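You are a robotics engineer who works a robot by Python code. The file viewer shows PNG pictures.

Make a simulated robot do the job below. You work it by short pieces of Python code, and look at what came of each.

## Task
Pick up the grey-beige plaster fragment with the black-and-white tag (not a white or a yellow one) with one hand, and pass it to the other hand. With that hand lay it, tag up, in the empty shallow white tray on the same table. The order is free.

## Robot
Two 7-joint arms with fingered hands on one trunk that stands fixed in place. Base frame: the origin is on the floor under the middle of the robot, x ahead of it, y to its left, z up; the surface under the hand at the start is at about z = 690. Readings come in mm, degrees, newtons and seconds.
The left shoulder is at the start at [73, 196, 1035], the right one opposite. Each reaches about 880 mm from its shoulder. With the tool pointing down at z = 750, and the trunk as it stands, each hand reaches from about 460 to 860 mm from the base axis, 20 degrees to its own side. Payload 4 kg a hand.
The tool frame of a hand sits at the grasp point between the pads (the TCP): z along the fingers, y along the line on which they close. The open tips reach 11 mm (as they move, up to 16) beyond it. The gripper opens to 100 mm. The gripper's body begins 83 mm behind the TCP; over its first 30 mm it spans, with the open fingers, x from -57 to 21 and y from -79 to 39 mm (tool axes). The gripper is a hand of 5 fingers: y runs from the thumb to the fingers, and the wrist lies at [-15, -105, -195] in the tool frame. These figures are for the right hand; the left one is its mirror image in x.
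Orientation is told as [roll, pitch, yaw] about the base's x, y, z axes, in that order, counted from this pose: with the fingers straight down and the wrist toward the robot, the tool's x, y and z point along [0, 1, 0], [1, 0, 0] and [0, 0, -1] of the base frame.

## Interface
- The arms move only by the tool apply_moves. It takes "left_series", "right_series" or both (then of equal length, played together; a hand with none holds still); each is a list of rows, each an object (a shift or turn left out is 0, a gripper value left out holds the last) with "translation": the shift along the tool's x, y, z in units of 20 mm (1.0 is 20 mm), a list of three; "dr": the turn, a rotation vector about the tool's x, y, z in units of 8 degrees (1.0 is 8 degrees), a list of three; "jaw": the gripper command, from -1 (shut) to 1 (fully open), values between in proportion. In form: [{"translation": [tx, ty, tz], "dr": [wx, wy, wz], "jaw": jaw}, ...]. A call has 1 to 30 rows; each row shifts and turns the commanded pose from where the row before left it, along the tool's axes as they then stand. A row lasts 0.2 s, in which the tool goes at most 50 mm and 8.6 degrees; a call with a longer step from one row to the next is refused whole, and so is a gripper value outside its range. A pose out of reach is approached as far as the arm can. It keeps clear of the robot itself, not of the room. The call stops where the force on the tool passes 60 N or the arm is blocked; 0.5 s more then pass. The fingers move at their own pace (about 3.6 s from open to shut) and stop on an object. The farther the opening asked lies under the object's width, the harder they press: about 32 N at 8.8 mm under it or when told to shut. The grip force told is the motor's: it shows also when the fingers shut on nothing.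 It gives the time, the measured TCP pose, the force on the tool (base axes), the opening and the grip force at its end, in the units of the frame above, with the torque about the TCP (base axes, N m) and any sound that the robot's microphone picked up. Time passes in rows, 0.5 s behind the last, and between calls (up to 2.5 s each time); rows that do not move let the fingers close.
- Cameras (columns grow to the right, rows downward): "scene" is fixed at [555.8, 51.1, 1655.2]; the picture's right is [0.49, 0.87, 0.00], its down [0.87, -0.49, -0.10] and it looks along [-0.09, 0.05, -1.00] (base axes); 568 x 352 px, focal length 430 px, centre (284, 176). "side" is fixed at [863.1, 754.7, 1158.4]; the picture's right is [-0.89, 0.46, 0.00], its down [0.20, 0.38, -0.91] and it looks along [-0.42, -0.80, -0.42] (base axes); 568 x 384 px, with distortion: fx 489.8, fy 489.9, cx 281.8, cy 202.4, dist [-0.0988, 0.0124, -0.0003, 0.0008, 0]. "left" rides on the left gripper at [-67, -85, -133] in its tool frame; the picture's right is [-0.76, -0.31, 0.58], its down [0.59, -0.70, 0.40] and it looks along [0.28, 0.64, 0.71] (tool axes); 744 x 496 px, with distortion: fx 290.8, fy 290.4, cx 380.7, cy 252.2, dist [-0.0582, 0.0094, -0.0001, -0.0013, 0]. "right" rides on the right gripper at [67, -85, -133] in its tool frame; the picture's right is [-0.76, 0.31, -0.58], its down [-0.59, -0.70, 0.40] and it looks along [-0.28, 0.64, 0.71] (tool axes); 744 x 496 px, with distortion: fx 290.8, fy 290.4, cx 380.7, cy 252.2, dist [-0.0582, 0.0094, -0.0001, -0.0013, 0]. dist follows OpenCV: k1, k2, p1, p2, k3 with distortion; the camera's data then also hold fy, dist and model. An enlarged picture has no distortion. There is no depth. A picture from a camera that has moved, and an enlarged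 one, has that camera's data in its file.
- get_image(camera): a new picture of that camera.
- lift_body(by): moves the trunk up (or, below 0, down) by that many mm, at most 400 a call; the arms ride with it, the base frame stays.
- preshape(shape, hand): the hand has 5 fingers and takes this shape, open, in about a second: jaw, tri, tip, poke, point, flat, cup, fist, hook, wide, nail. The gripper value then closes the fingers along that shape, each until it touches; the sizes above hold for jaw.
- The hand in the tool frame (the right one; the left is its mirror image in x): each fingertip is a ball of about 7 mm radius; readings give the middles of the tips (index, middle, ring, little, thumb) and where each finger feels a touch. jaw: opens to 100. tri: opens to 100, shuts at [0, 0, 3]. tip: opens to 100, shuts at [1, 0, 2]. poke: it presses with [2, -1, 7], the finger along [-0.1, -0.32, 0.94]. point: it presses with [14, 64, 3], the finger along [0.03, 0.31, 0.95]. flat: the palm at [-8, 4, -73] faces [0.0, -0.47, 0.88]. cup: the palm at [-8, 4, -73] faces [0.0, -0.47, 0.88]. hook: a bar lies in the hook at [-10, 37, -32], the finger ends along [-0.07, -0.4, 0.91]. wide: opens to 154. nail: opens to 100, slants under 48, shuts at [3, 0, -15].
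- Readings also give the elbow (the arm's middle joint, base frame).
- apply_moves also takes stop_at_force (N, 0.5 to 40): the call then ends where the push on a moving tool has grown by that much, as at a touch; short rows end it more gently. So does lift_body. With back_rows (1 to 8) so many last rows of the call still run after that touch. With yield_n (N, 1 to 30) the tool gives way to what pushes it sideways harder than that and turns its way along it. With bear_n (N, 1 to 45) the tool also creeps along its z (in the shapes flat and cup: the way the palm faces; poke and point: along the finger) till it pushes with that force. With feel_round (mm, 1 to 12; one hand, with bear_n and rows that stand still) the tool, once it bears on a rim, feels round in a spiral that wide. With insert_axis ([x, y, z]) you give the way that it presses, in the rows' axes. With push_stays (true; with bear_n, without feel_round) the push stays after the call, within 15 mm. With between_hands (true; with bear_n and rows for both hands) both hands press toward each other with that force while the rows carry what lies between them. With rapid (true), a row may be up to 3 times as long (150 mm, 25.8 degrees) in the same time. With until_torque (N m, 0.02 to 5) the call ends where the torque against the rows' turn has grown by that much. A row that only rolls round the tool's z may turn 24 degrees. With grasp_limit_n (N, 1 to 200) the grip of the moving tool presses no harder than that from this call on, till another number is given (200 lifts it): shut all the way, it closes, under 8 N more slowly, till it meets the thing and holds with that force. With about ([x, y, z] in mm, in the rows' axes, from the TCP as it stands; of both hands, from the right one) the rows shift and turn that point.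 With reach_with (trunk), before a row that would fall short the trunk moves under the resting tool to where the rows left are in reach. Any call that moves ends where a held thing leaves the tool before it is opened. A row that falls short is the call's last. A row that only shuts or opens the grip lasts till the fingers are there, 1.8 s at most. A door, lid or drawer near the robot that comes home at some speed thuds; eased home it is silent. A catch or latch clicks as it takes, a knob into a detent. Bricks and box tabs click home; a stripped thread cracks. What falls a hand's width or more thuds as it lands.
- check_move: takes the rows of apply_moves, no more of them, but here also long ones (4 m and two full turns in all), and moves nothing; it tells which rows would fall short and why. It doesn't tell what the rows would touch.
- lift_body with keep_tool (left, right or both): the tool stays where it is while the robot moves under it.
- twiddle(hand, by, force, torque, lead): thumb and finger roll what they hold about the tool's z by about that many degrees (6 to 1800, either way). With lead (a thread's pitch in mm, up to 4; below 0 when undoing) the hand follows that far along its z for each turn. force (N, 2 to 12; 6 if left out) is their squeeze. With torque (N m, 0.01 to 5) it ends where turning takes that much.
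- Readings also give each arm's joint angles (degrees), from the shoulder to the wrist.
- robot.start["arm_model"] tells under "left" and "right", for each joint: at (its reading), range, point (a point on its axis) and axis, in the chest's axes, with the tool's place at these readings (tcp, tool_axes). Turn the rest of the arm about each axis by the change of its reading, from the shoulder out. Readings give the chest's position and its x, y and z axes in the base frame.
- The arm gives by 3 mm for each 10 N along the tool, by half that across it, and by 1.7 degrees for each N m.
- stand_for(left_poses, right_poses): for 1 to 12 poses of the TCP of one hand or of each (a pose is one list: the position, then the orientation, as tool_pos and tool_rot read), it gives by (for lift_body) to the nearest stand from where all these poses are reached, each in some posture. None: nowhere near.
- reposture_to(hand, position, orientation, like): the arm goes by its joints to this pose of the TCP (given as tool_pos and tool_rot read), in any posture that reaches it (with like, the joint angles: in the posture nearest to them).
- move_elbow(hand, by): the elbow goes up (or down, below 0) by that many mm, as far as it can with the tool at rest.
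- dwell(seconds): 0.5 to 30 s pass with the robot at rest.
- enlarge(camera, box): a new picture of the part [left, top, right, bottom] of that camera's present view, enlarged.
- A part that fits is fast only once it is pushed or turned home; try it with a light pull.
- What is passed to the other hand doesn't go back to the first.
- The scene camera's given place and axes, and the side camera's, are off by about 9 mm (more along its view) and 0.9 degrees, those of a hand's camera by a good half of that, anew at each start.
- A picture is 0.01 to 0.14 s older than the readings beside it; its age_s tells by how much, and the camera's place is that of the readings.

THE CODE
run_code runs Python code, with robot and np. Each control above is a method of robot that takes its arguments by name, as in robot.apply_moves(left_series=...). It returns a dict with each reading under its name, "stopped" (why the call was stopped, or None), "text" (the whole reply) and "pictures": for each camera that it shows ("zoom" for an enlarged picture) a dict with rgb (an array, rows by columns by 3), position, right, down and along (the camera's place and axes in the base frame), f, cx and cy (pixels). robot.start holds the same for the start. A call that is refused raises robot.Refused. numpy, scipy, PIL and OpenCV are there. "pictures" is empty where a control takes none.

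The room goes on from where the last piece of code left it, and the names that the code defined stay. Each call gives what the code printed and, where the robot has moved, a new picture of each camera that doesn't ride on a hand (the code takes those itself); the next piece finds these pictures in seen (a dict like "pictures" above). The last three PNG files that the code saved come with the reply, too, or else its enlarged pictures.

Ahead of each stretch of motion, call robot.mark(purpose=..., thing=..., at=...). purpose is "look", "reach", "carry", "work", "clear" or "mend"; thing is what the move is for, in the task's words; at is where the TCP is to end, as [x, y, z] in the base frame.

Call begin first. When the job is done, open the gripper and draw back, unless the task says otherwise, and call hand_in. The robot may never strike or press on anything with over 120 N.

Request:
begin()

```text
The code runs in /workdir/runs/start0.
time: 0.0
left_tool_pos: [449.2, 384.1, 931.7]
left_tool_rot: [0.0, -0.1, 0.0]
left_contact_force: [-0.1, 0.0, 1.1]
left_wrist_torque: [0.02, -0.01, 0.01]
left_width: 99.8
left_grasp_force: 0.2
left_shape: jaw
left_fingertips: [[-5.7, 54.7, 0.4], [10.5, 56.6, 3.5], [28.9, 57.6, 0.7], [43.4, 52.7, -20.4], [0.0, -57.9, 3.3]]
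left_joint angles: [20.6, 70.8, 20.9, 126.9, 72.1, -94.7, 28.3]
left_elbow: [122.3, 520.2, 938.4]
right_tool_pos: [609.5, -135.8, 927.9]
right_tool_rot: [0.0, 0.1, 0.0]
right_contact_force: [-0.8, 0.2, -0.7]
right_wrist_torque: [-0.02, 0.02, -0.03]
right_width: 100.0
right_grasp_force: 0.1
right_shape: jaw
right_fingertips: [[5.8, 55.0, -0.5], [-10.7, 57.4, 4.6], [-27.4, 56.8, -0.4], [-43.1, 52.1, -20.5], [0.3, -57.9, 2.3]]
right_joint angles: [68.0, 20.6, -26.9, 107.0, 29.8, -114.5, 33.8]
right_elbow: [361.2, -302.6, 881.2]
trunk travel left (down, up): [-235.0, 512.0]
chest position: [53.8, -1.3, 1037.8]
chest axes: [[0.9838, -0.0002, -0.1793], [0.0002, 1.0, -0.0001], [0.1793, 0.0001, 0.9838]]
at 0 s; pictures: scene, side
```

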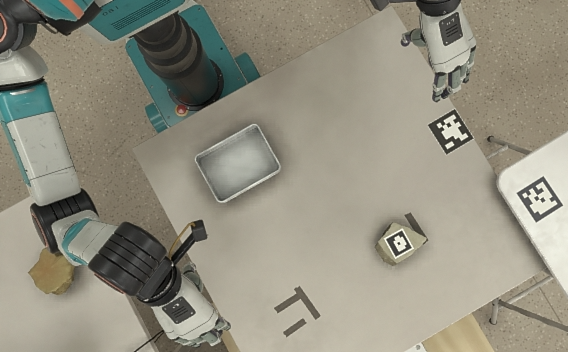

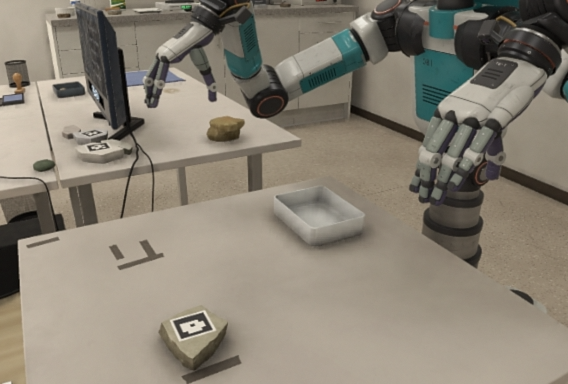

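```python
print(robot.start.keys())
print(robot.start['arm_model'])
for k,v in robot.start['pictures'].items():
    print(k,{a:b for a,b in v.items() if a!='rgb'})
z1=robot.enlarge(camera='scene',box=[355,200,445,280])
z2=robot.enlarge(camera='side',box=[145,290,245,384])
z3=robot.enlarge(camera='scene',box=[180,110,300,215])
for z in (z1,z2,z3):
    print(z['text']); print({a:(b if a!='rgb' else b.shape) for a,b in z['pictures']['zoom'].items()})
```

```text
dict_keys(['stopped', 'text', 'time', 'left_tool_pos', 'left_tool_rot', 'left_contact_force', 'left_wrist_torque', 'left_width', 'left_grasp_force', 'left_shape', 'left_fingertips', 'left_joint angles', 'left_elbow', 'right_tool_pos', 'right_tool_rot', 'right_contact_force', 'right_wrist_torque', 'right_width', 'right_grasp_force', 'right_shape', 'right_fingertips', 'right_joint angles', 'right_elbow', 'trunk travel left (down, up)', 'chest position', 'chest axes', 'pictures', 'arm_model'])
{'left': {'at': [20.64, 70.76, 20.87, 126.87, 72.07, -94.67, 28.29], 'range': [[-66.0, 170.0], [-23.0, 147.0], [-147.0, 147.0], [2.0, 144.0], [-164.0, 164.0], [-115.0, 115.0], [-172.0, 172.0]], 'point': [[19.5, 125.1, 0.3], [19.5, 196.1, 0.3], [31.5, 293.3, -31.5], [82.4, 523.7, -85.9], [153.2, 500.9, -10.7], [268.4, 399.1, 140.2], [308.9, 399.1, 103.0]], 'axis': [[0.0, -1.0, -0.0001], [0.9357, 0.0, 0.3528], [-0.1163, -0.9442, 0.3083], [0.6446, -0.3078, -0.6998], [-0.5348, 0.4726, -0.7005], [-0.3213, -0.8804, -0.3487], [-0.7353, 0.0, 0.6777]], 'slides': [False, False, False, False, False, False, False], 'tcp': [406.9, 384.1, -32.7], 'tool_axes': [[0.0002, 1.0, 0.0002], [0.9838, -0.0002, 0.1794], [0.1794, 0.0002, -0.9838]]}, 'right': {'at': [67.95, 20.55, -26.88, 106.96, 29.81, -114.48, 33.85], 'range': [[-66.0, 170.0], [-23.0, 147.0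], [-147.0, 147.0], [2.0, 144.0], [-164.0, 164.0], [-115.0, 115.0], [-172.0, 172.0]], 'point': [[19.5, -125.3, 0.2], [19.5, -196.3, 0.2], [108.9, -232.4, -35.9], [332.1, -303.9, -96.9], [382.6, -258.9, -15.6], [427.3, -149.7, 164.6], [467.8, -149.7, 127.4]], 'axis': [[0.0, -1.0, -0.0001], [-0.375, 0.0001, -0.927], [0.868, -0.351, -0.3511], [-0.1208, -0.8353, 0.5364], [0.2075, 0.5072, 0.8365], [0.3778, -0.8303, 0.4097], [0.7352, 0.0001, -0.6779]], 'slides': [False, False, False, False, False, False, False], 'tcp': [565.7, -134.7, -8.3], 'tool_axes': [[-0.0003, 1.0, -0.0003], [0.9838, 0.0004, 0.1792], [0.1792, -0.0002, -0.9838]]}}
scene {'position': array([ 555.8,   51.1, 1655.2]), 'right': array([0.4917, 0.8708, 0.    ]), 'down': array([ 0.8666, -0.4893, -0.0976]), 'along': array([-0.085 ,  0.048 , -0.9952]), 'f': 430.1, 'cx': 284.0, 'cy': 176.0, 'age_s': 0.093}
right {'position': array([ 525.3,  -67.6, 1062.6]), 'right': array([ 0.3078, -0.7569,  0.5764]), 'down': array([-0.703 , -0.5891, -0.3983]), 'along': array([ 0.6411, -0.2827, -0.7135]), 'f': 290.8, 'cx': 380.7, 'cy': 252.2, 'fy': 290.4, 'dist': array([-0.0582,  0.0094, -0.0001, -0.0013,  0.    ]), 'model': 'radial', 'age_s': 0.045}
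left {'position': array([ 362.4,  317.4, 1065.1]), 'right': array([-0.3066, -0.7576, -0.5761]), 'down': array([-0.7045,  0.5876, -0.3979]), 'along': array([ 0.6401,  0.2839, -0.7139]), 'f': 290.8, 'cx': 380.7, 'cy': 252.2, 'fy': 290.4, 'dist': array([-0.0582,  0.0094, -0.0001, -0.0013,  0.    ]), 'model': 'radial', 'age_s': 0.023}
side {'position': array([ 863.1,  754.7, 1158.4]), 'right': array([-0.8878,  0.4602,  0.    ]), 'down': array([ 0.195 ,  0.3763, -0.9057]), 'along': array([-0.4168, -0.8041, -0.4238]), 'f': 489.8, 'cx': 281.8, 'cy': 202.4, 'fy': 489.9, 'dist': array([-0.0988,  0.0124, -0.0003,  0.0008,  0.    ]), 'model': 'radial', 'age_s': 0.065}
4.40 times; it has an f, cx and cy of its own
{'position': array([ 555.8,   51.1, 1655.2]), 'right': array([0.4917, 0.8708, 0.    ]), 'down': array([ 0.8666, -0.4893, -0.0976]), 'along': array([-0.085 ,  0.048 , -0.9952]), 'f': 1892.6, 'cx': -226.4, 'cy': -105.6, 'age_s': 0.093, 'rgb': (352, 568, 3)}
3.92 times; it has an f, cx and cy of its own
{'position': array([ 863.1,  754.7, 1158.4]), 'right': array([-0.8878,  0.4602,  0.    ]), 'down': array([ 0.195 ,  0.3763, -0.9057]), 'along': array([-0.4168, -0.8041, -0.4238]), 'f': 1918.1, 'cx': 630.5, 'cy': -344.7, 'age_s': 0.065, 'rgb': (383, 568, 3)}
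3.35 times; it has an f, cx and cy of its own
{'position': array([ 555.8,   51.1, 1655.2]), 'right': array([0.4917, 0.8708, 0.    ]), 'down': array([ 0.8666, -0.4893, -0.0976]), 'along': array([-0.085 ,  0.048 , -0.9952]), 'f': 1442.0, 'cx': 431.5, 'cy': 221.3, 'age_s': 0.093, 'rgb': (352, 568, 3)}
at 0 s; pictures: 002_zoom.png, 003_zoom.png, 004_zoom.png
```

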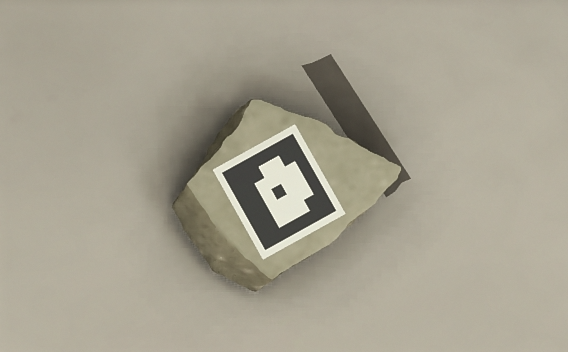

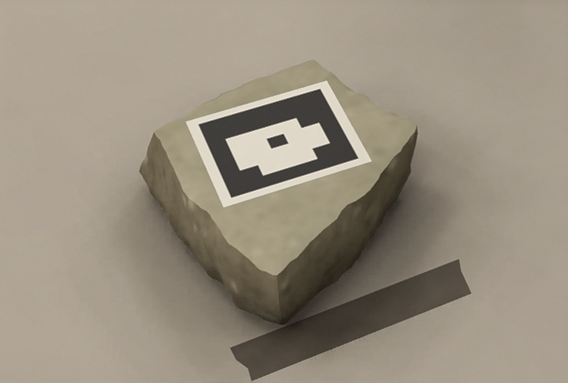

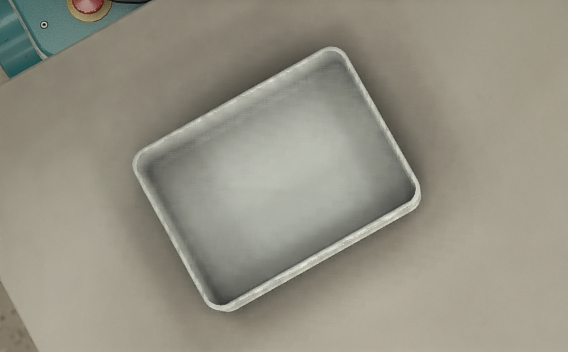

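```python
from PIL import Image
import cv2
def save(p,name,scale=1):
    im=Image.fromarray(np.asarray(p['rgb']).astype(np.uint8))
    if scale!=1: im=im.resize((int(im.width*scale),int(im.height*scale)),Image.LANCZOS)
    im.save(name)
L0=robot.get_image(camera='left')['pictures']['left']
R0=robot.get_image(camera='right')['pictures']['right']
z4=robot.enlarge(camera='side',box=[265,175,375,255])
save(L0,'L0.png',1.5);save(R0,'R0.png',1.5);save(z4['pictures']['zoom'],'z4.png',2)
```

```text
at 0 s; pictures: L0.png, R0.png, z4.png
```

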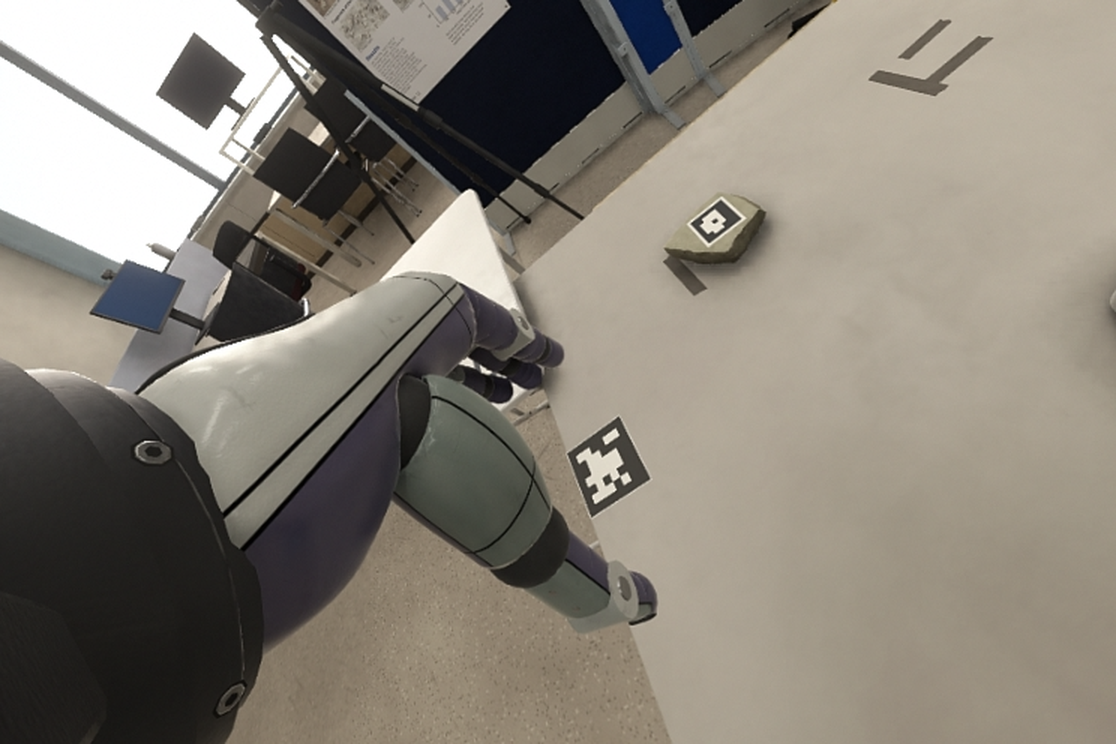

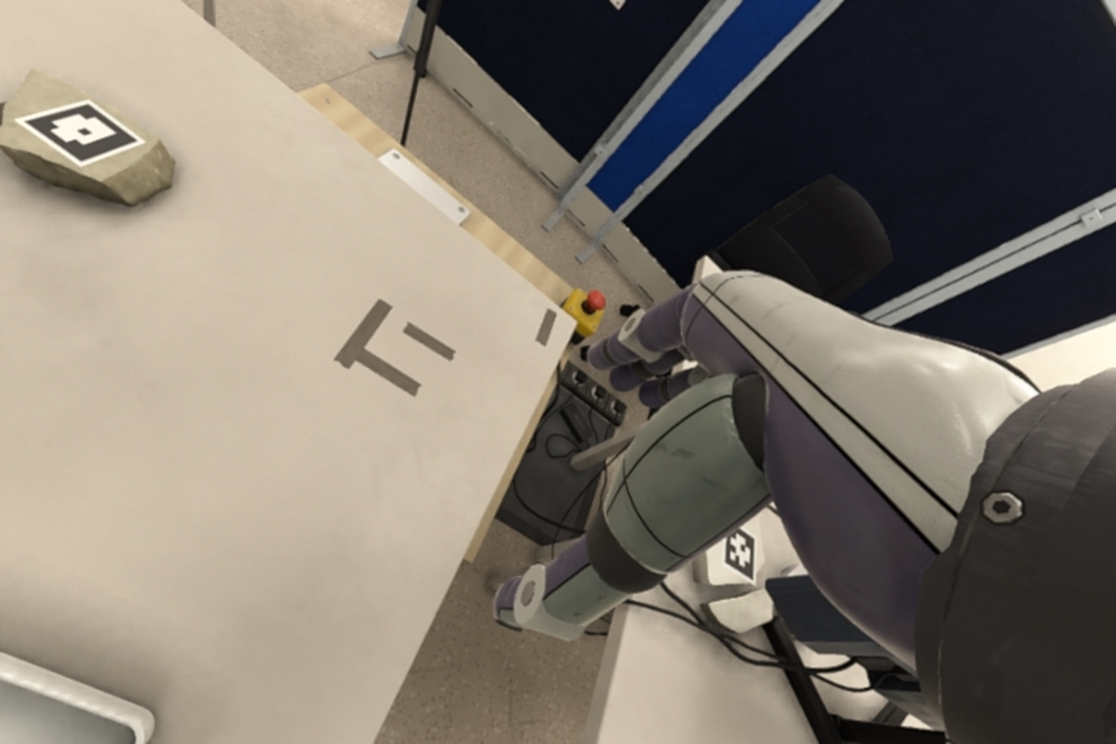

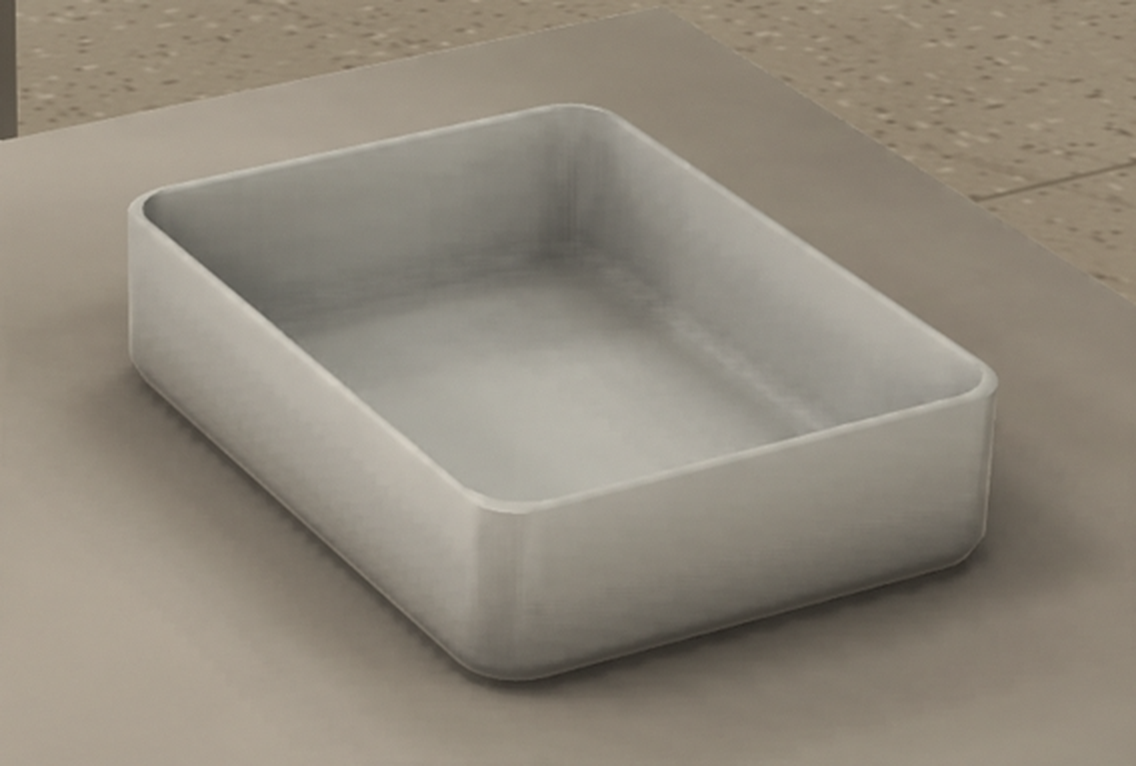

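```python
zl=robot.enlarge(camera='left',box=[420,115,535,200])['pictures']['zoom']
zr=robot.enlarge(camera='right',box=[0,35,135,150])['pictures']['zoom']
zs=robot.enlarge(camera='scene',box=[368,208,436,272])['pictures']['zoom']
zd=robot.enlarge(camera='side',box=[150,298,246,384])['pictures']['zoom']
save(zl,'zl.png',1.5);save(zr,'zr.png',1.5);save(zs,'zs.png',2)
for z in (zl,zr,zs,zd): print({a:(b if a!='rgb' else b.shape) for a,b in z.items()})
```

```text
{'position': array([ 362.4,  317.4, 1065.1]), 'right': array([-0.3066, -0.7576, -0.5761]), 'down': array([-0.7045,  0.5876, -0.3979]), 'along': array([ 0.6401,  0.2839, -0.7139]), 'f': 1630.5, 'cx': -185.1, 'cy': 794.0, 'age_s': 0.023, 'rgb': (500, 744, 3)}
{'position': array([ 525.3,  -67.6, 1062.6]), 'right': array([ 0.3078, -0.7569,  0.5764]), 'down': array([-0.703 , -0.5891, -0.3983]), 'along': array([ 0.6411, -0.2827, -0.7135]), 'f': 1113.1, 'cx': 1590.9, 'cy': 909.2, 'age_s': 0.045, 'rgb': (500, 744, 3)}
{'position': array([ 555.8,   51.1, 1655.2]), 'right': array([0.4917, 0.8708, 0.    ]), 'down': array([ 0.8666, -0.4893, -0.0976]), 'along': array([-0.085 ,  0.048 , -0.9952]), 'f': 2365.8, 'cx': -365.0, 'cy': -176.0, 'age_s': 0.093, 'rgb': (352, 568, 3)}
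{'position': array([ 863.1,  754.7, 1158.4]), 'right': array([-0.8878,  0.4602,  0.    ]), 'down': array([ 0.195 ,  0.3763, -0.9057]), 'along': array([-0.4168, -0.8041, -0.4238]), 'f': 2091.5, 'cx': 648.7, 'cy': -410.1, 'age_s': 0.065, 'rgb': (383, 568, 3)}
at 0 s; pictures: zl.png, zr.png, zs.png
```

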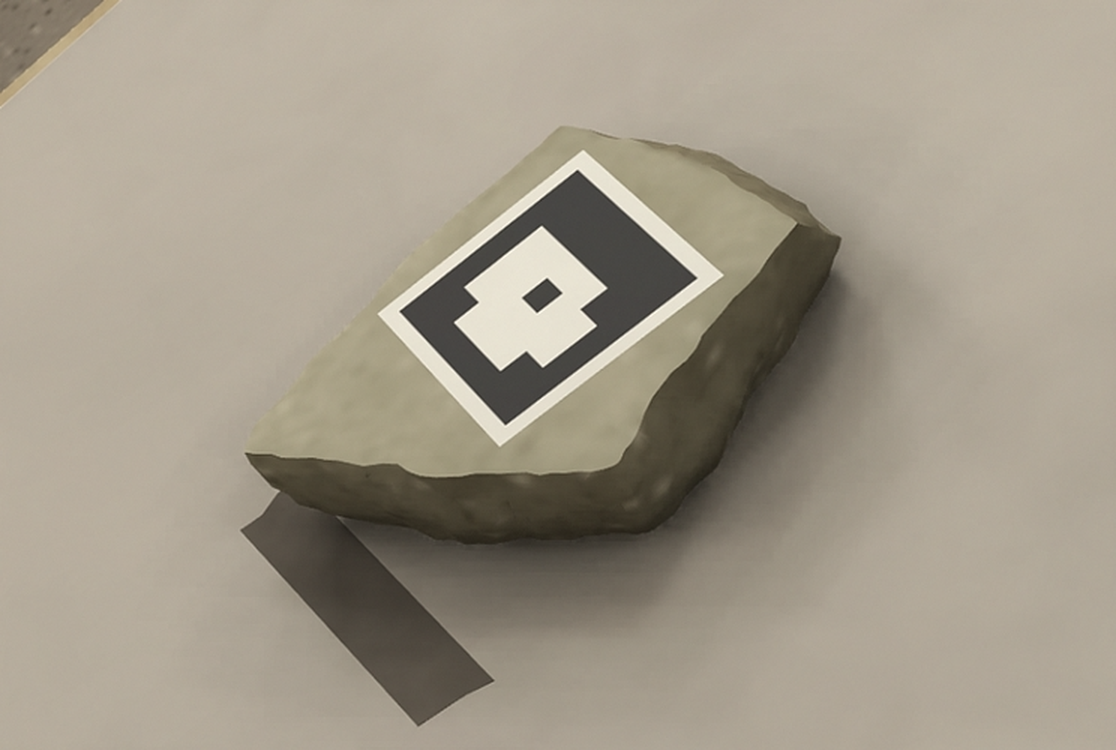

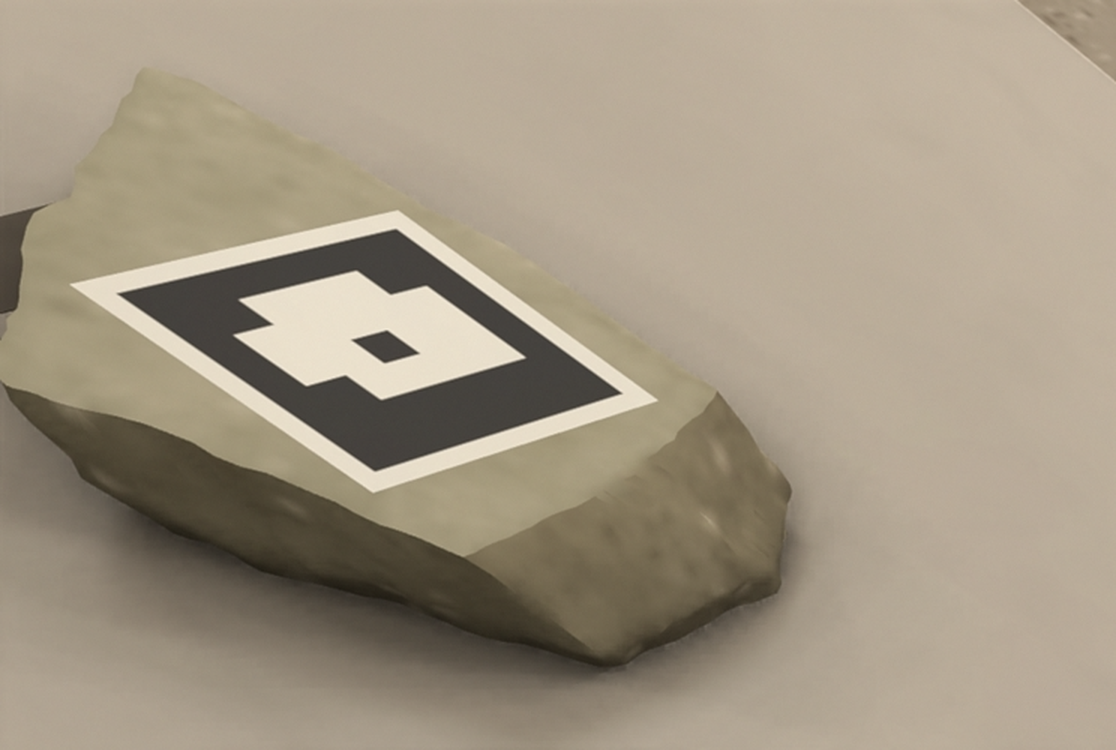

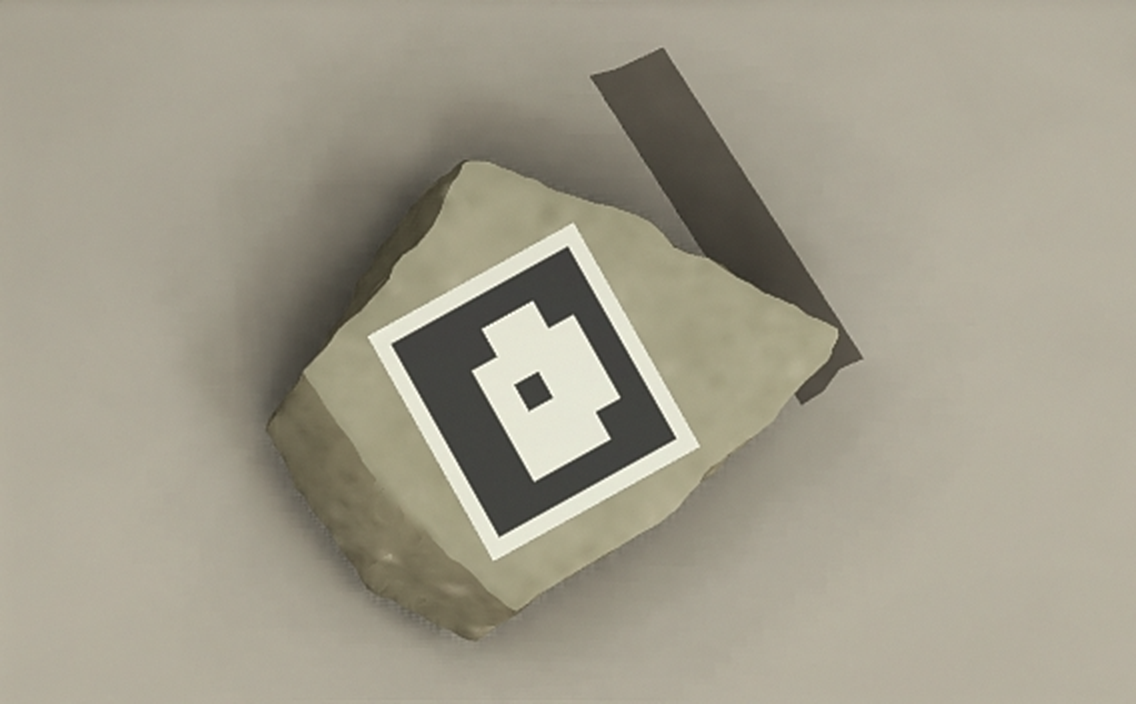

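```python
save(zd,'zd.png',2)
save(robot.start['pictures']['scene'],'s0.png',2.2);save(robot.start['pictures']['side'],'d0.png',2.2)
```

```text
at 0 s; pictures: zd.png, s0.png, d0.png
```

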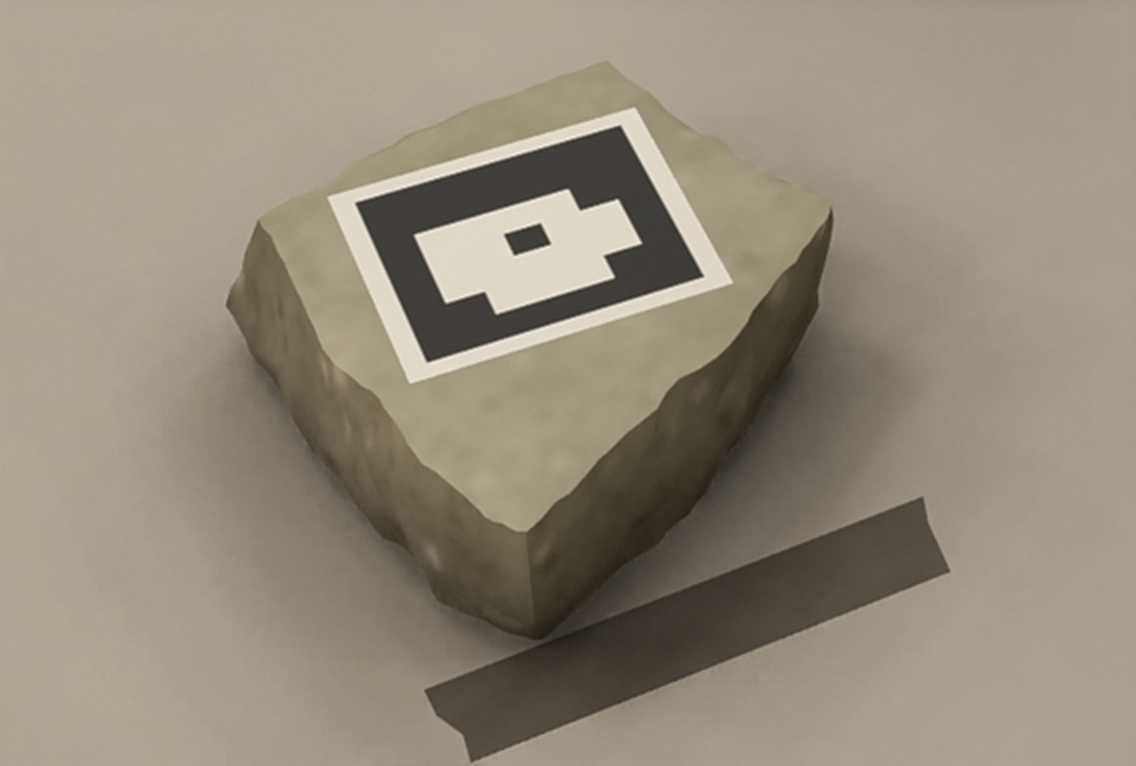

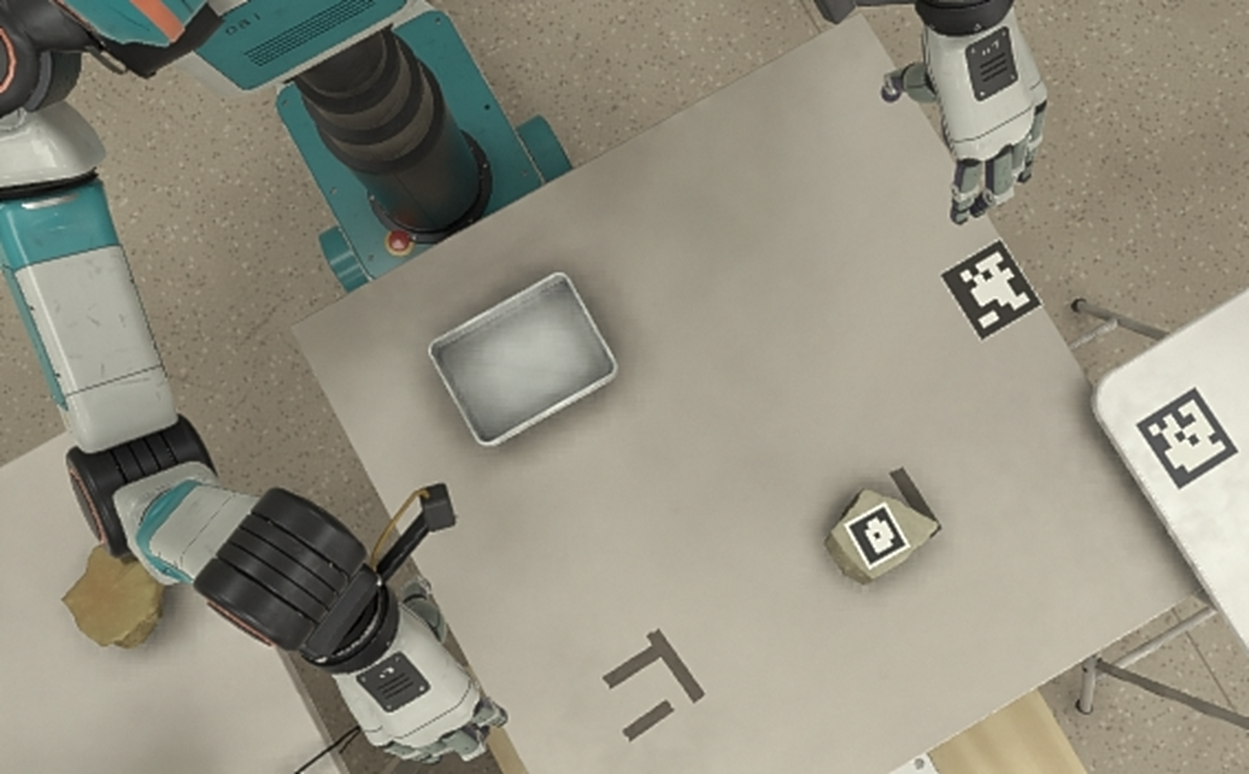

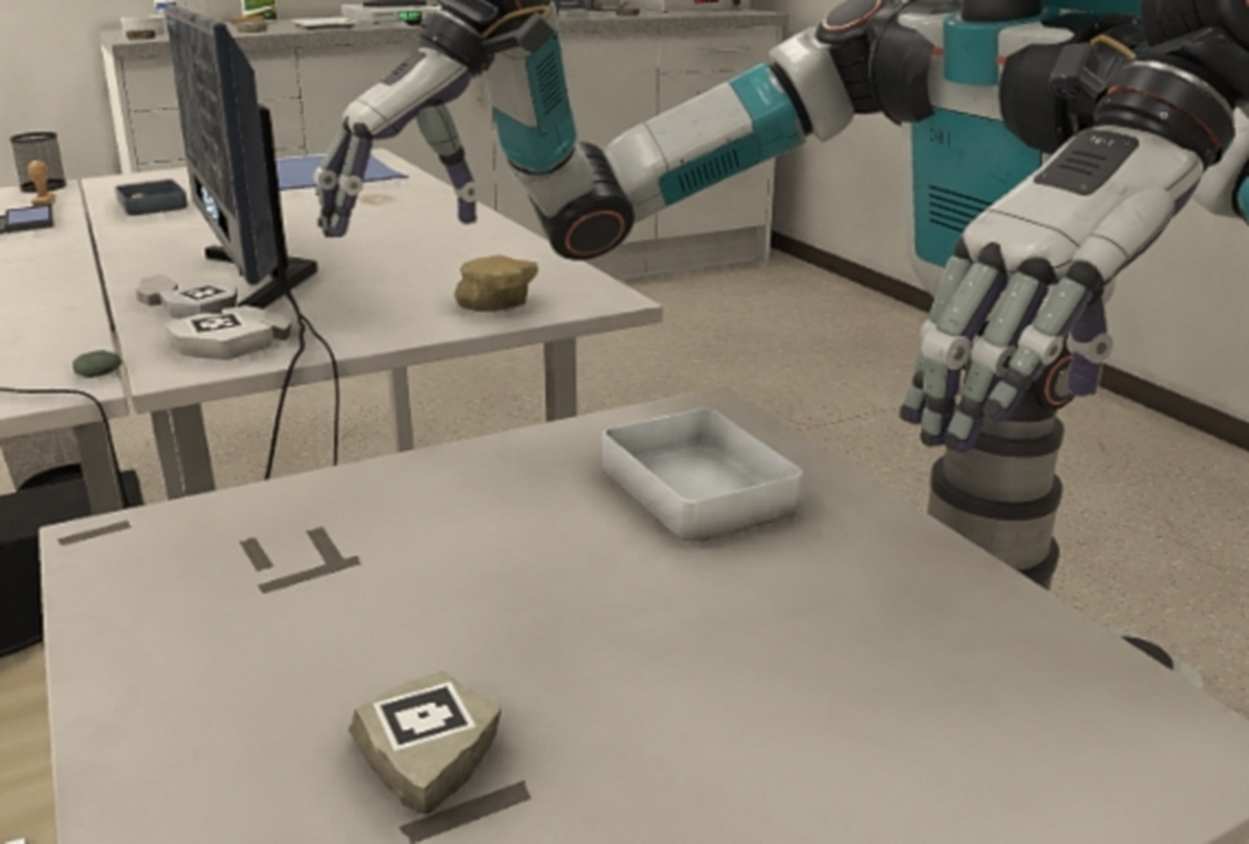

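```python
ts=robot.enlarge(camera='scene',box=[255,275,335,345])['pictures']['zoom']
td=robot.enlarge(camera='side',box=[95,225,180,280])['pictures']['zoom']
tl=robot.enlarge(camera='left',box=[570,0,675,75])['pictures']['zoom']
tr=robot.enlarge(camera='right',box=[210,190,320,275])['pictures']['zoom']
def mosaic(ps,name,cols=2):
    W=max(p['rgb'].shape[1] for p in ps);H=max(p['rgb'].shape[0] for p in ps)
    rows=(len(ps)+cols-1)//cols
    M=np.zeros((H*rows,W*cols,3),np.uint8)
    for i,p in enumerate(ps):
        h,w=p['rgb'].shape[:2];M[(i//cols)*H:(i//cols)*H+h,(i%cols)*W:(i%cols)*W+w]=p['rgb']
    Image.fromarray(M).save(name);print(name,W,H)
mosaic([ts,td],'m1.png');mosaic([tl,tr],'m2.png',1)
gs=robot.enlarge(camera='scene',box=[415,100,490,165])['pictures']['zoom']
gl=robot.enlarge(camera='left',box=[360,265,455,355])['pictures']['zoom']
mosaic([gs,gl],'m3.png',1)
```

```text
m1.png 568 383
m2.png 744 500
m3.png 744 500
at 0 s; pictures: m1.png, m2.png, m3.png
```

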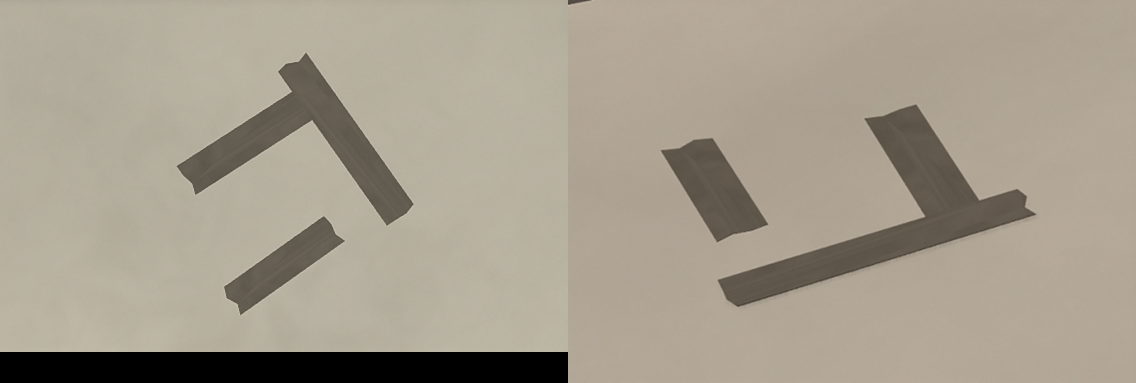

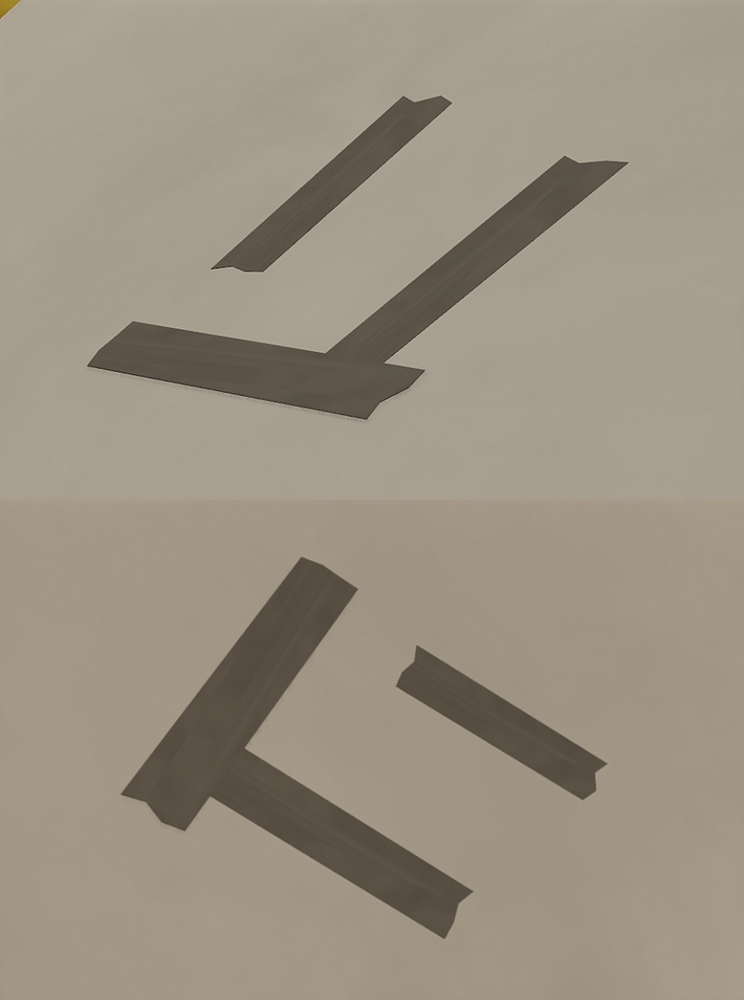

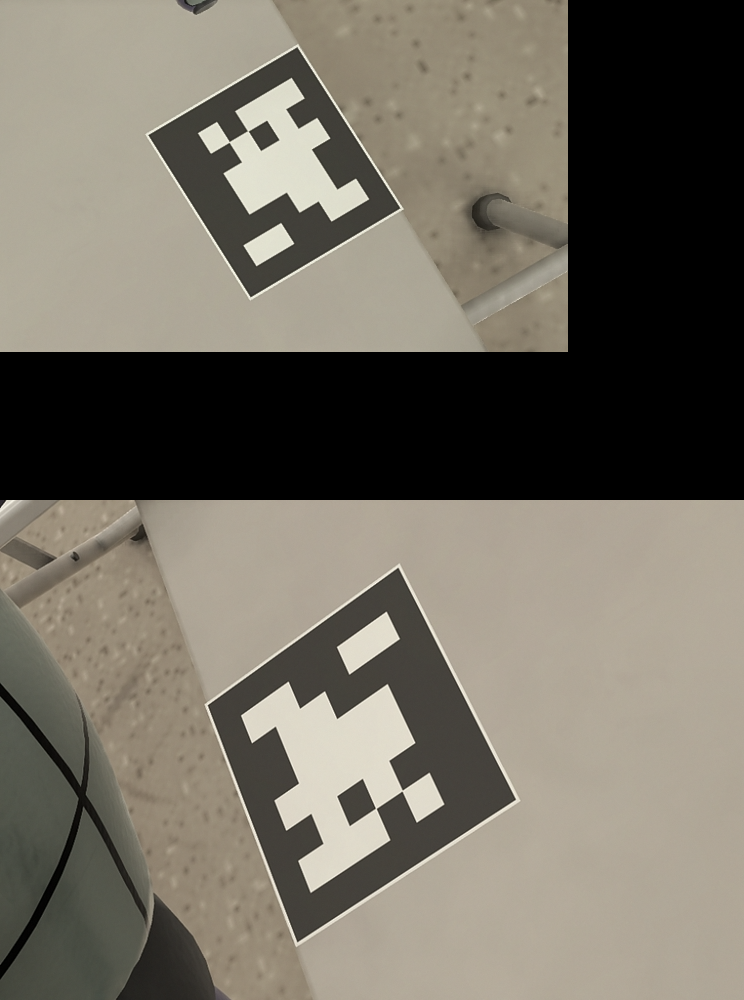

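```python
from scipy.spatial.transform import Rotation as Rot
from scipy.optimize import least_squares
np.set_printoptions(precision=1,suppress=True,linewidth=160)
obs=[] # name, cam, pic, uv
def add(n,cam,p,uv,s=1): obs.append((n,cam,p,np.array(uv,float)/s))
for n,a,b,c,d in [('A',(574,223),(733,283),(500,446),(69,285)),('B',(700,446),(410,383),(378,314),(398,210)),('C',(494,560),(328,197),(584,150),(658,401)),('D',(368,337),(635,107),(724,275),(373,492)),
 ('P1',(838,331),(526,532),(245,453),(145,67)),('P2',(468,160),(832,207),(620,463),None),('P3',(303,372),(607,62),(797,222),(466,556)),('P4',(517,609),(259,220),(560,126),(718,391)),
 ('t1',(591,76),(923,497),(494,681),None),('t2',(663,48),(950,571),(419,726),None),('t3',(863,358),(471,762),(240,529),None),('t4',(802,404),(425,690),None,None)]:
    add(n,'scene',zs,a,2);add(n,'side',zd,b,2)
    if c: add(n,'left',zl,c,1.5)
    if d: add(n,'right',zr,d,1.5)
for n,a,b,c,d in [('t5',(306,53),(1036,214),(367,418),(121,794)),('t6',(413,204),(738,306),(87,366),(302,557)),('t7',(387,225),(718,280),(133,321),(358,589)),
 ('t8',(177,166),(916,105),(629,162),(445,938)),('t9',(195,194),(864,118),(564,156),(474,891)),('t10',(345,241),(717,241),(211,268),(416,645)),('t11',(240,314),(661,150),(403,96),(607,764))]:
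    add(n,'scene',ts,a);add(n,'side',td,(b[0]-568,b[1]));add(n,'left',tl,c);add(n,'right',tr,(d[0],d[1]-500))
for n,a,c in [('t12',(146,134),(520,801)),('t13',(298,45),(296,947)),('t14',(403,209),(205,705)),('t15',(251,300),(399,564))]:
    add(n,'scene',gs,a);add(n,'left',gl,(c[0],c[1]-500))
cams=['scene','side','left','right']
def campose(p,c):
    M=np.array([p['right'],p['down'],p['along']]).T
    return np.array(p['position'])+M@c[:3], M@Rot.from_rotvec(np.radians(c[3:])).as_matrix()
def proj(p,X,c=np.zeros(6)):
    o,M=campose(p,c);q=(np.asarray(X,float)-o)@M
    x=q[...,0]/q[...,2];y=q[...,1]/q[...,2]
    if 'dist' in p:
        k1,k2,p1,p2,k3=p['dist'];r2=x*x+y*y;k=1+k1*r2+k2*r2*r2
        x,y=x*k+2*p1*x*y+p2*(r2+2*x*x),y*k+p1*(r2+2*y*y)+2*p2*x*y
    return np.stack([p['f']*x+p['cx'],p.get('fy',p['f'])*y+p['cy']],-1)
def ray(p,uv,c=np.zeros(6)):
    o,M=campose(p,c)
    if 'dist' in p:
        K=np.array([[p['f'],0,p['cx']],[0,p['fy'],p['cy']],[0,0,1]]);x,y=cv2.undistortPoints(np.array([[uv]],float),K,np.array(p['dist']))[0,0]
    else: x,y=(uv[0]-p['cx'])/p['f'],(uv[1]-p['cy'])/p['f']
    d=M@np.array([x,y,1]);return o,d/np.linalg.norm(d)
def tri(rs):
    A=sum(np.eye(3)-np.outer(d,d) for o,d in rs);b=sum((np.eye(3)-np.outer(d,d))@o for o,d in rs)
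    X=np.linalg.solve(A,b);return X,[round(float(np.linalg.norm(np.cross(X-o,d))),1) for o,d in rs]
def onz(r,z): o,d=r;return o+d*(z-o[2])/d[2]
names=list(dict.fromkeys(o[0] for o in obs))
X0=np.array([tri([ray(p,uv) for n,c,p,uv in obs if n==m])[0] for m in names])
def res(v):
    C=v[:24].reshape(4,6);zt=v[24];X=v[25:].reshape(-1,3);r=[]
    for n,c,p,uv in obs: r+=list((proj(p,X[names.index(n)],C[cams.index(c)])-uv)/(3 if n[0]=='P' else 1))
    for i in range(4):
        s=1 if i<2 else .55
        r+=list(C[i]/(s*np.array([5,5,8,.52,.52,.52])))
    r+=[(X[i,2]-zt)/.4 for i,n in enumerate(names) if n[0]=='t']
    r.append((zt-690)/4)
    return np.array(r)
sol=least_squares(res,np.r_[np.zeros(24),690,X0.ravel()])
CC=dict(zip(cams,sol.x[:24].reshape(4,6)));ZT=sol.x[24];PT=dict(zip(names,sol.x[25:].reshape(-1,3)))
print(sol.cost,ZT);[print(k,np.round(v,2)) for k,v in CC.items()]
cov=np.linalg.inv(sol.jac.T@sol.jac);print('sd',np.sqrt(np.diag(cov))[24:28])
for n,x0 in zip(names,X0): print(n,PT[n],x0)
```

```text
17.095374416155195 687.0162708476503
scene [ -1.1   0.  -11.6  -0.4  -0.3   0.1]
side [-6.7  7.2 17.8 -0.6  0.2 -0. ]
left [-1.9 -1.6 -4.3 -0.2 -0.1 -0.4]
right [-2.2  0.1 -4.7  0.  -0.3  0.2]
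sd [2.7 2.6 2.1 2.6]
A [707.  256.7 716.9] [703.1 254.9 720.2]
B [757.1 255.7 717. ] [753.2 253.7 719.8]
C [756.1 208.8 716.9] [752.  207.1 720.5]
D [706.2 209.8 717. ] [702.2 208.2 721. ]
P1 [751.2 291.6 715.9] [747.6 289.5 718.1]
P2 [686.4 244.6 715.3] [679.2 246.7 724.2]
P3 [706.2 195.2 716.1] [702.  193.8 720.4]
P4 [767.  207.8 715.8] [762.9 206.2 719.4]
t1 [687.7 281.8 686.9] [680.7 283.3 695.3]
t2 [690.  297.7 686.9] [683.1 298.9 694.8]
t3 [764.7 300.5 687. ] [757.8 301.4 693.4]
t4 [766.4 284.8 687. ] [760.8 288.3 698.5]
t5 [707.3  -2.3 687. ] [702.5  -0.9 695.3]
t6 [787.6   6.3 687.1] [782.2   7.2 694.2]
t7 [789.7  -8.5 687.2] [784.2  -7.2 694.7]
t8 [721.9 -76.7 686.8] [716.6 -73.3 696.5]
t9 [736.9 -75.5 686.9] [731.2 -72.3 696.5]
t10 [786.4 -27.8 687.2] [780.8 -26.1 695. ]
t11 [791.3 -83.7 687. ] [785.1 -80.6 696. ]
t12 [536.1 434.3 687. ] [531.1 432.6 699. ]
t13 [535.  510.9 687. ] [530.8 507.5 697.6]
t14 [617.5 512.2 687. ] [611.6 509.4 695.9]
t15 [618.9 435.8 687. ] [612.4 434.6 696.3]
at 0 s; pictures: none, as the robot has not moved
```

```python
top_px=[(838,331),(830,358),(797,397),(760,432),(715,467),(690,495),(660,524),(590,562),(517,609),(470,575),(420,527),(370,472),(335,420),(303,372),(335,332),(385,283),(395,262),(430,228),(445,192),(468,160),(490,162),(560,192),(640,216),(675,245),(710,258),(770,295)]
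TOP=np.array([onz(ray(zs,np.array(u)/2,CC['scene']),716.3) for u in top_px])
print(TOP[:,:2].tolist().__len__());print(TOP[:,:2].T)
# lower corners
print('Q3',tri([ray(zs,np.array((267,427))/2,CC['scene']),ray(zl,np.array((841,238))/1.5,CC['left']),ray(zr,np.array((603,660))/1.5,CC['right'])]))
print('Q4',tri([ray(zs,np.array((474,641))/2,CC['scene']),ray(zd,np.array((226,303))/2,CC['side']),ray(zr,np.array((792,490))/1.5,CC['right'])]))
print('Qm',tri([ray(zs,np.array((368,588))/2,CC['scene']),ray(zr,np.array((778,588))/1.5,CC['right'])]))
print('Q1',tri([ray(zd,np.array((538,639))/2,CC['side']),ray(zl,np.array((290,497))/1.5,CC['left'])]))
Z3=z3['pictures']['zoom'];Z4=z4['pictures']['zoom']
for a,b in [((136,155),(590,106)),((340,49),(995,380)),((418,197),(503,510)),((215,307),(133,205))]:
    print('tray',tri([ray(Z3,a,CC['scene']),ray(Z4,np.array(b)/2,CC['side'])]))
print('tray base',onz(ray(Z4,np.array((505,681))/2,CC['side']),ZT))
S0=robot.start['pictures']['scene'];D0=robot.start['pictures']['side']
for u in [(292,326),(863,14),(1200,597)]: print('table',onz(ray(S0,np.array(u)/2.2,CC['scene']),ZT))
import matplotlib
```

```text
26
[[751.3 755.1 758.4 760.7 762.2 764.4 766.4 765.9 766.7 756.4 743.5 729.4 717.2 705.9 702.3 698.9 696.3 693.9 689.3 686.1 688.6 700.6 712.5 720.8 726.5 738.6]
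 [291.5 287.4 277.7 267.8 256.5 249.3 241.2 225.4 208.1 203.4 199.6 196.5 195.7 195.  204.5 218.1 221.9 231.4 237.7 244.9 248.5 257.6 269.  272.1 276.9 283.4]]
Q3 (array([715.7, 185.6, 694.8]), [0.8, 0.6, 0.8])
Q4 (array([772.3, 200.3, 695.6]), [0.4, 0.3, 0.4])
Qm (array([754.6, 188.4, 688.3]), [0.3, 0.3])
Q1 (array([751.7, 290.2, 696.4]), [1.5, 1.5])
tray (array([346.6, -60.9, 726.2]), [0.9, 0.9])
tray (array([350. ,  91.2, 727.8]), [0.7, 0.7])
tray (array([460.4,  87.9, 725.1]), [1.2, 1.2])
tray (array([459.3, -63.6, 724.9]), [0.5, 0.5])
tray base [456.9  87.4 687. ]
table [ 248.7 -182.9  687. ]
table [252.1 510.6 687. ]
table [951.1 491.7 687. ]
Traceback (most recent call last):
  File "code7", line 15, in <module>
    import matplotlib
ModuleNotFoundError: No module named 'matplotlib'
at 0 s; pictures: none, as the robot has not moved
```

```python
RB=np.array([[0,1,0],[1,0,0],[0,0,-1.]]).T
def RM(rpy): return Rot.from_euler('xyz',rpy,degrees=True).as_matrix()@RB
def RPY(R): return Rot.from_matrix(R@RB.T).as_euler('xyz',degrees=True)
for p in [[727,246,703,-30,0,10],[727,246,703,-45,0,10],[727,246,703,0,0,10],[540,60,830,-30,0,-5]]:
    print(p,robot.stand_for(left_poses=[p])['text'])
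for yaw in (0,20,45,70,90):
  for roll in (0,15,30):
    p=[404,0,708,roll,0,yaw];print(p,robot.stand_for(right_poses=[p])['text'])
h1=robot.enlarge(camera='side',box=[125,0,275,120])['pictures']['zoom']
h2=robot.enlarge(camera='side',box=[390,10,568,215])['pictures']['zoom']
h3=robot.enlarge(camera='scene',box=[70,205,250,352])['pictures']['zoom']
save(h1,'h1.png',2);save(h2,'h2.png',2);save(h3,'h3.png',2)
```

```text
[727, 246, 703, -30, 0, 10] by: -100.0
[727, 246, 703, -45, 0, 10] by: -100.0
[727, 246, 703, 0, 0, 10] by: -100.0
[540, 60, 830, -30, 0, -5] by: 0.0
[404, 0, 708, 0, 0, 0] by: 0.0
[404, 0, 708, 15, 0, 0] by: 0.0
[404, 0, 708, 30, 0, 0] by: 0.0
[404, 0, 708, 0, 0, 20] by: 0.0
[404, 0, 708, 15, 0, 20] by: 0.0
[404, 0, 708, 30, 0, 20] by: 0.0
[404, 0, 708, 0, 0, 45] by: 0.0
[404, 0, 708, 15, 0, 45] by: 0.0
[404, 0, 708, 30, 0, 45] by: 0.0
[404, 0, 708, 0, 0, 70] by: 0.0
[404, 0, 708, 15, 0, 70] by: 0.0
[404, 0, 708, 30, 0, 70] by: 0.0
[404, 0, 708, 0, 0, 90] by: 0.0
[404, 0, 708, 15, 0, 90] by: 0.0
[404, 0, 708, 30, 0, 90] by: 0.0
at 0 s; pictures: scene, side, h1.png, h2.png, h3.png
```

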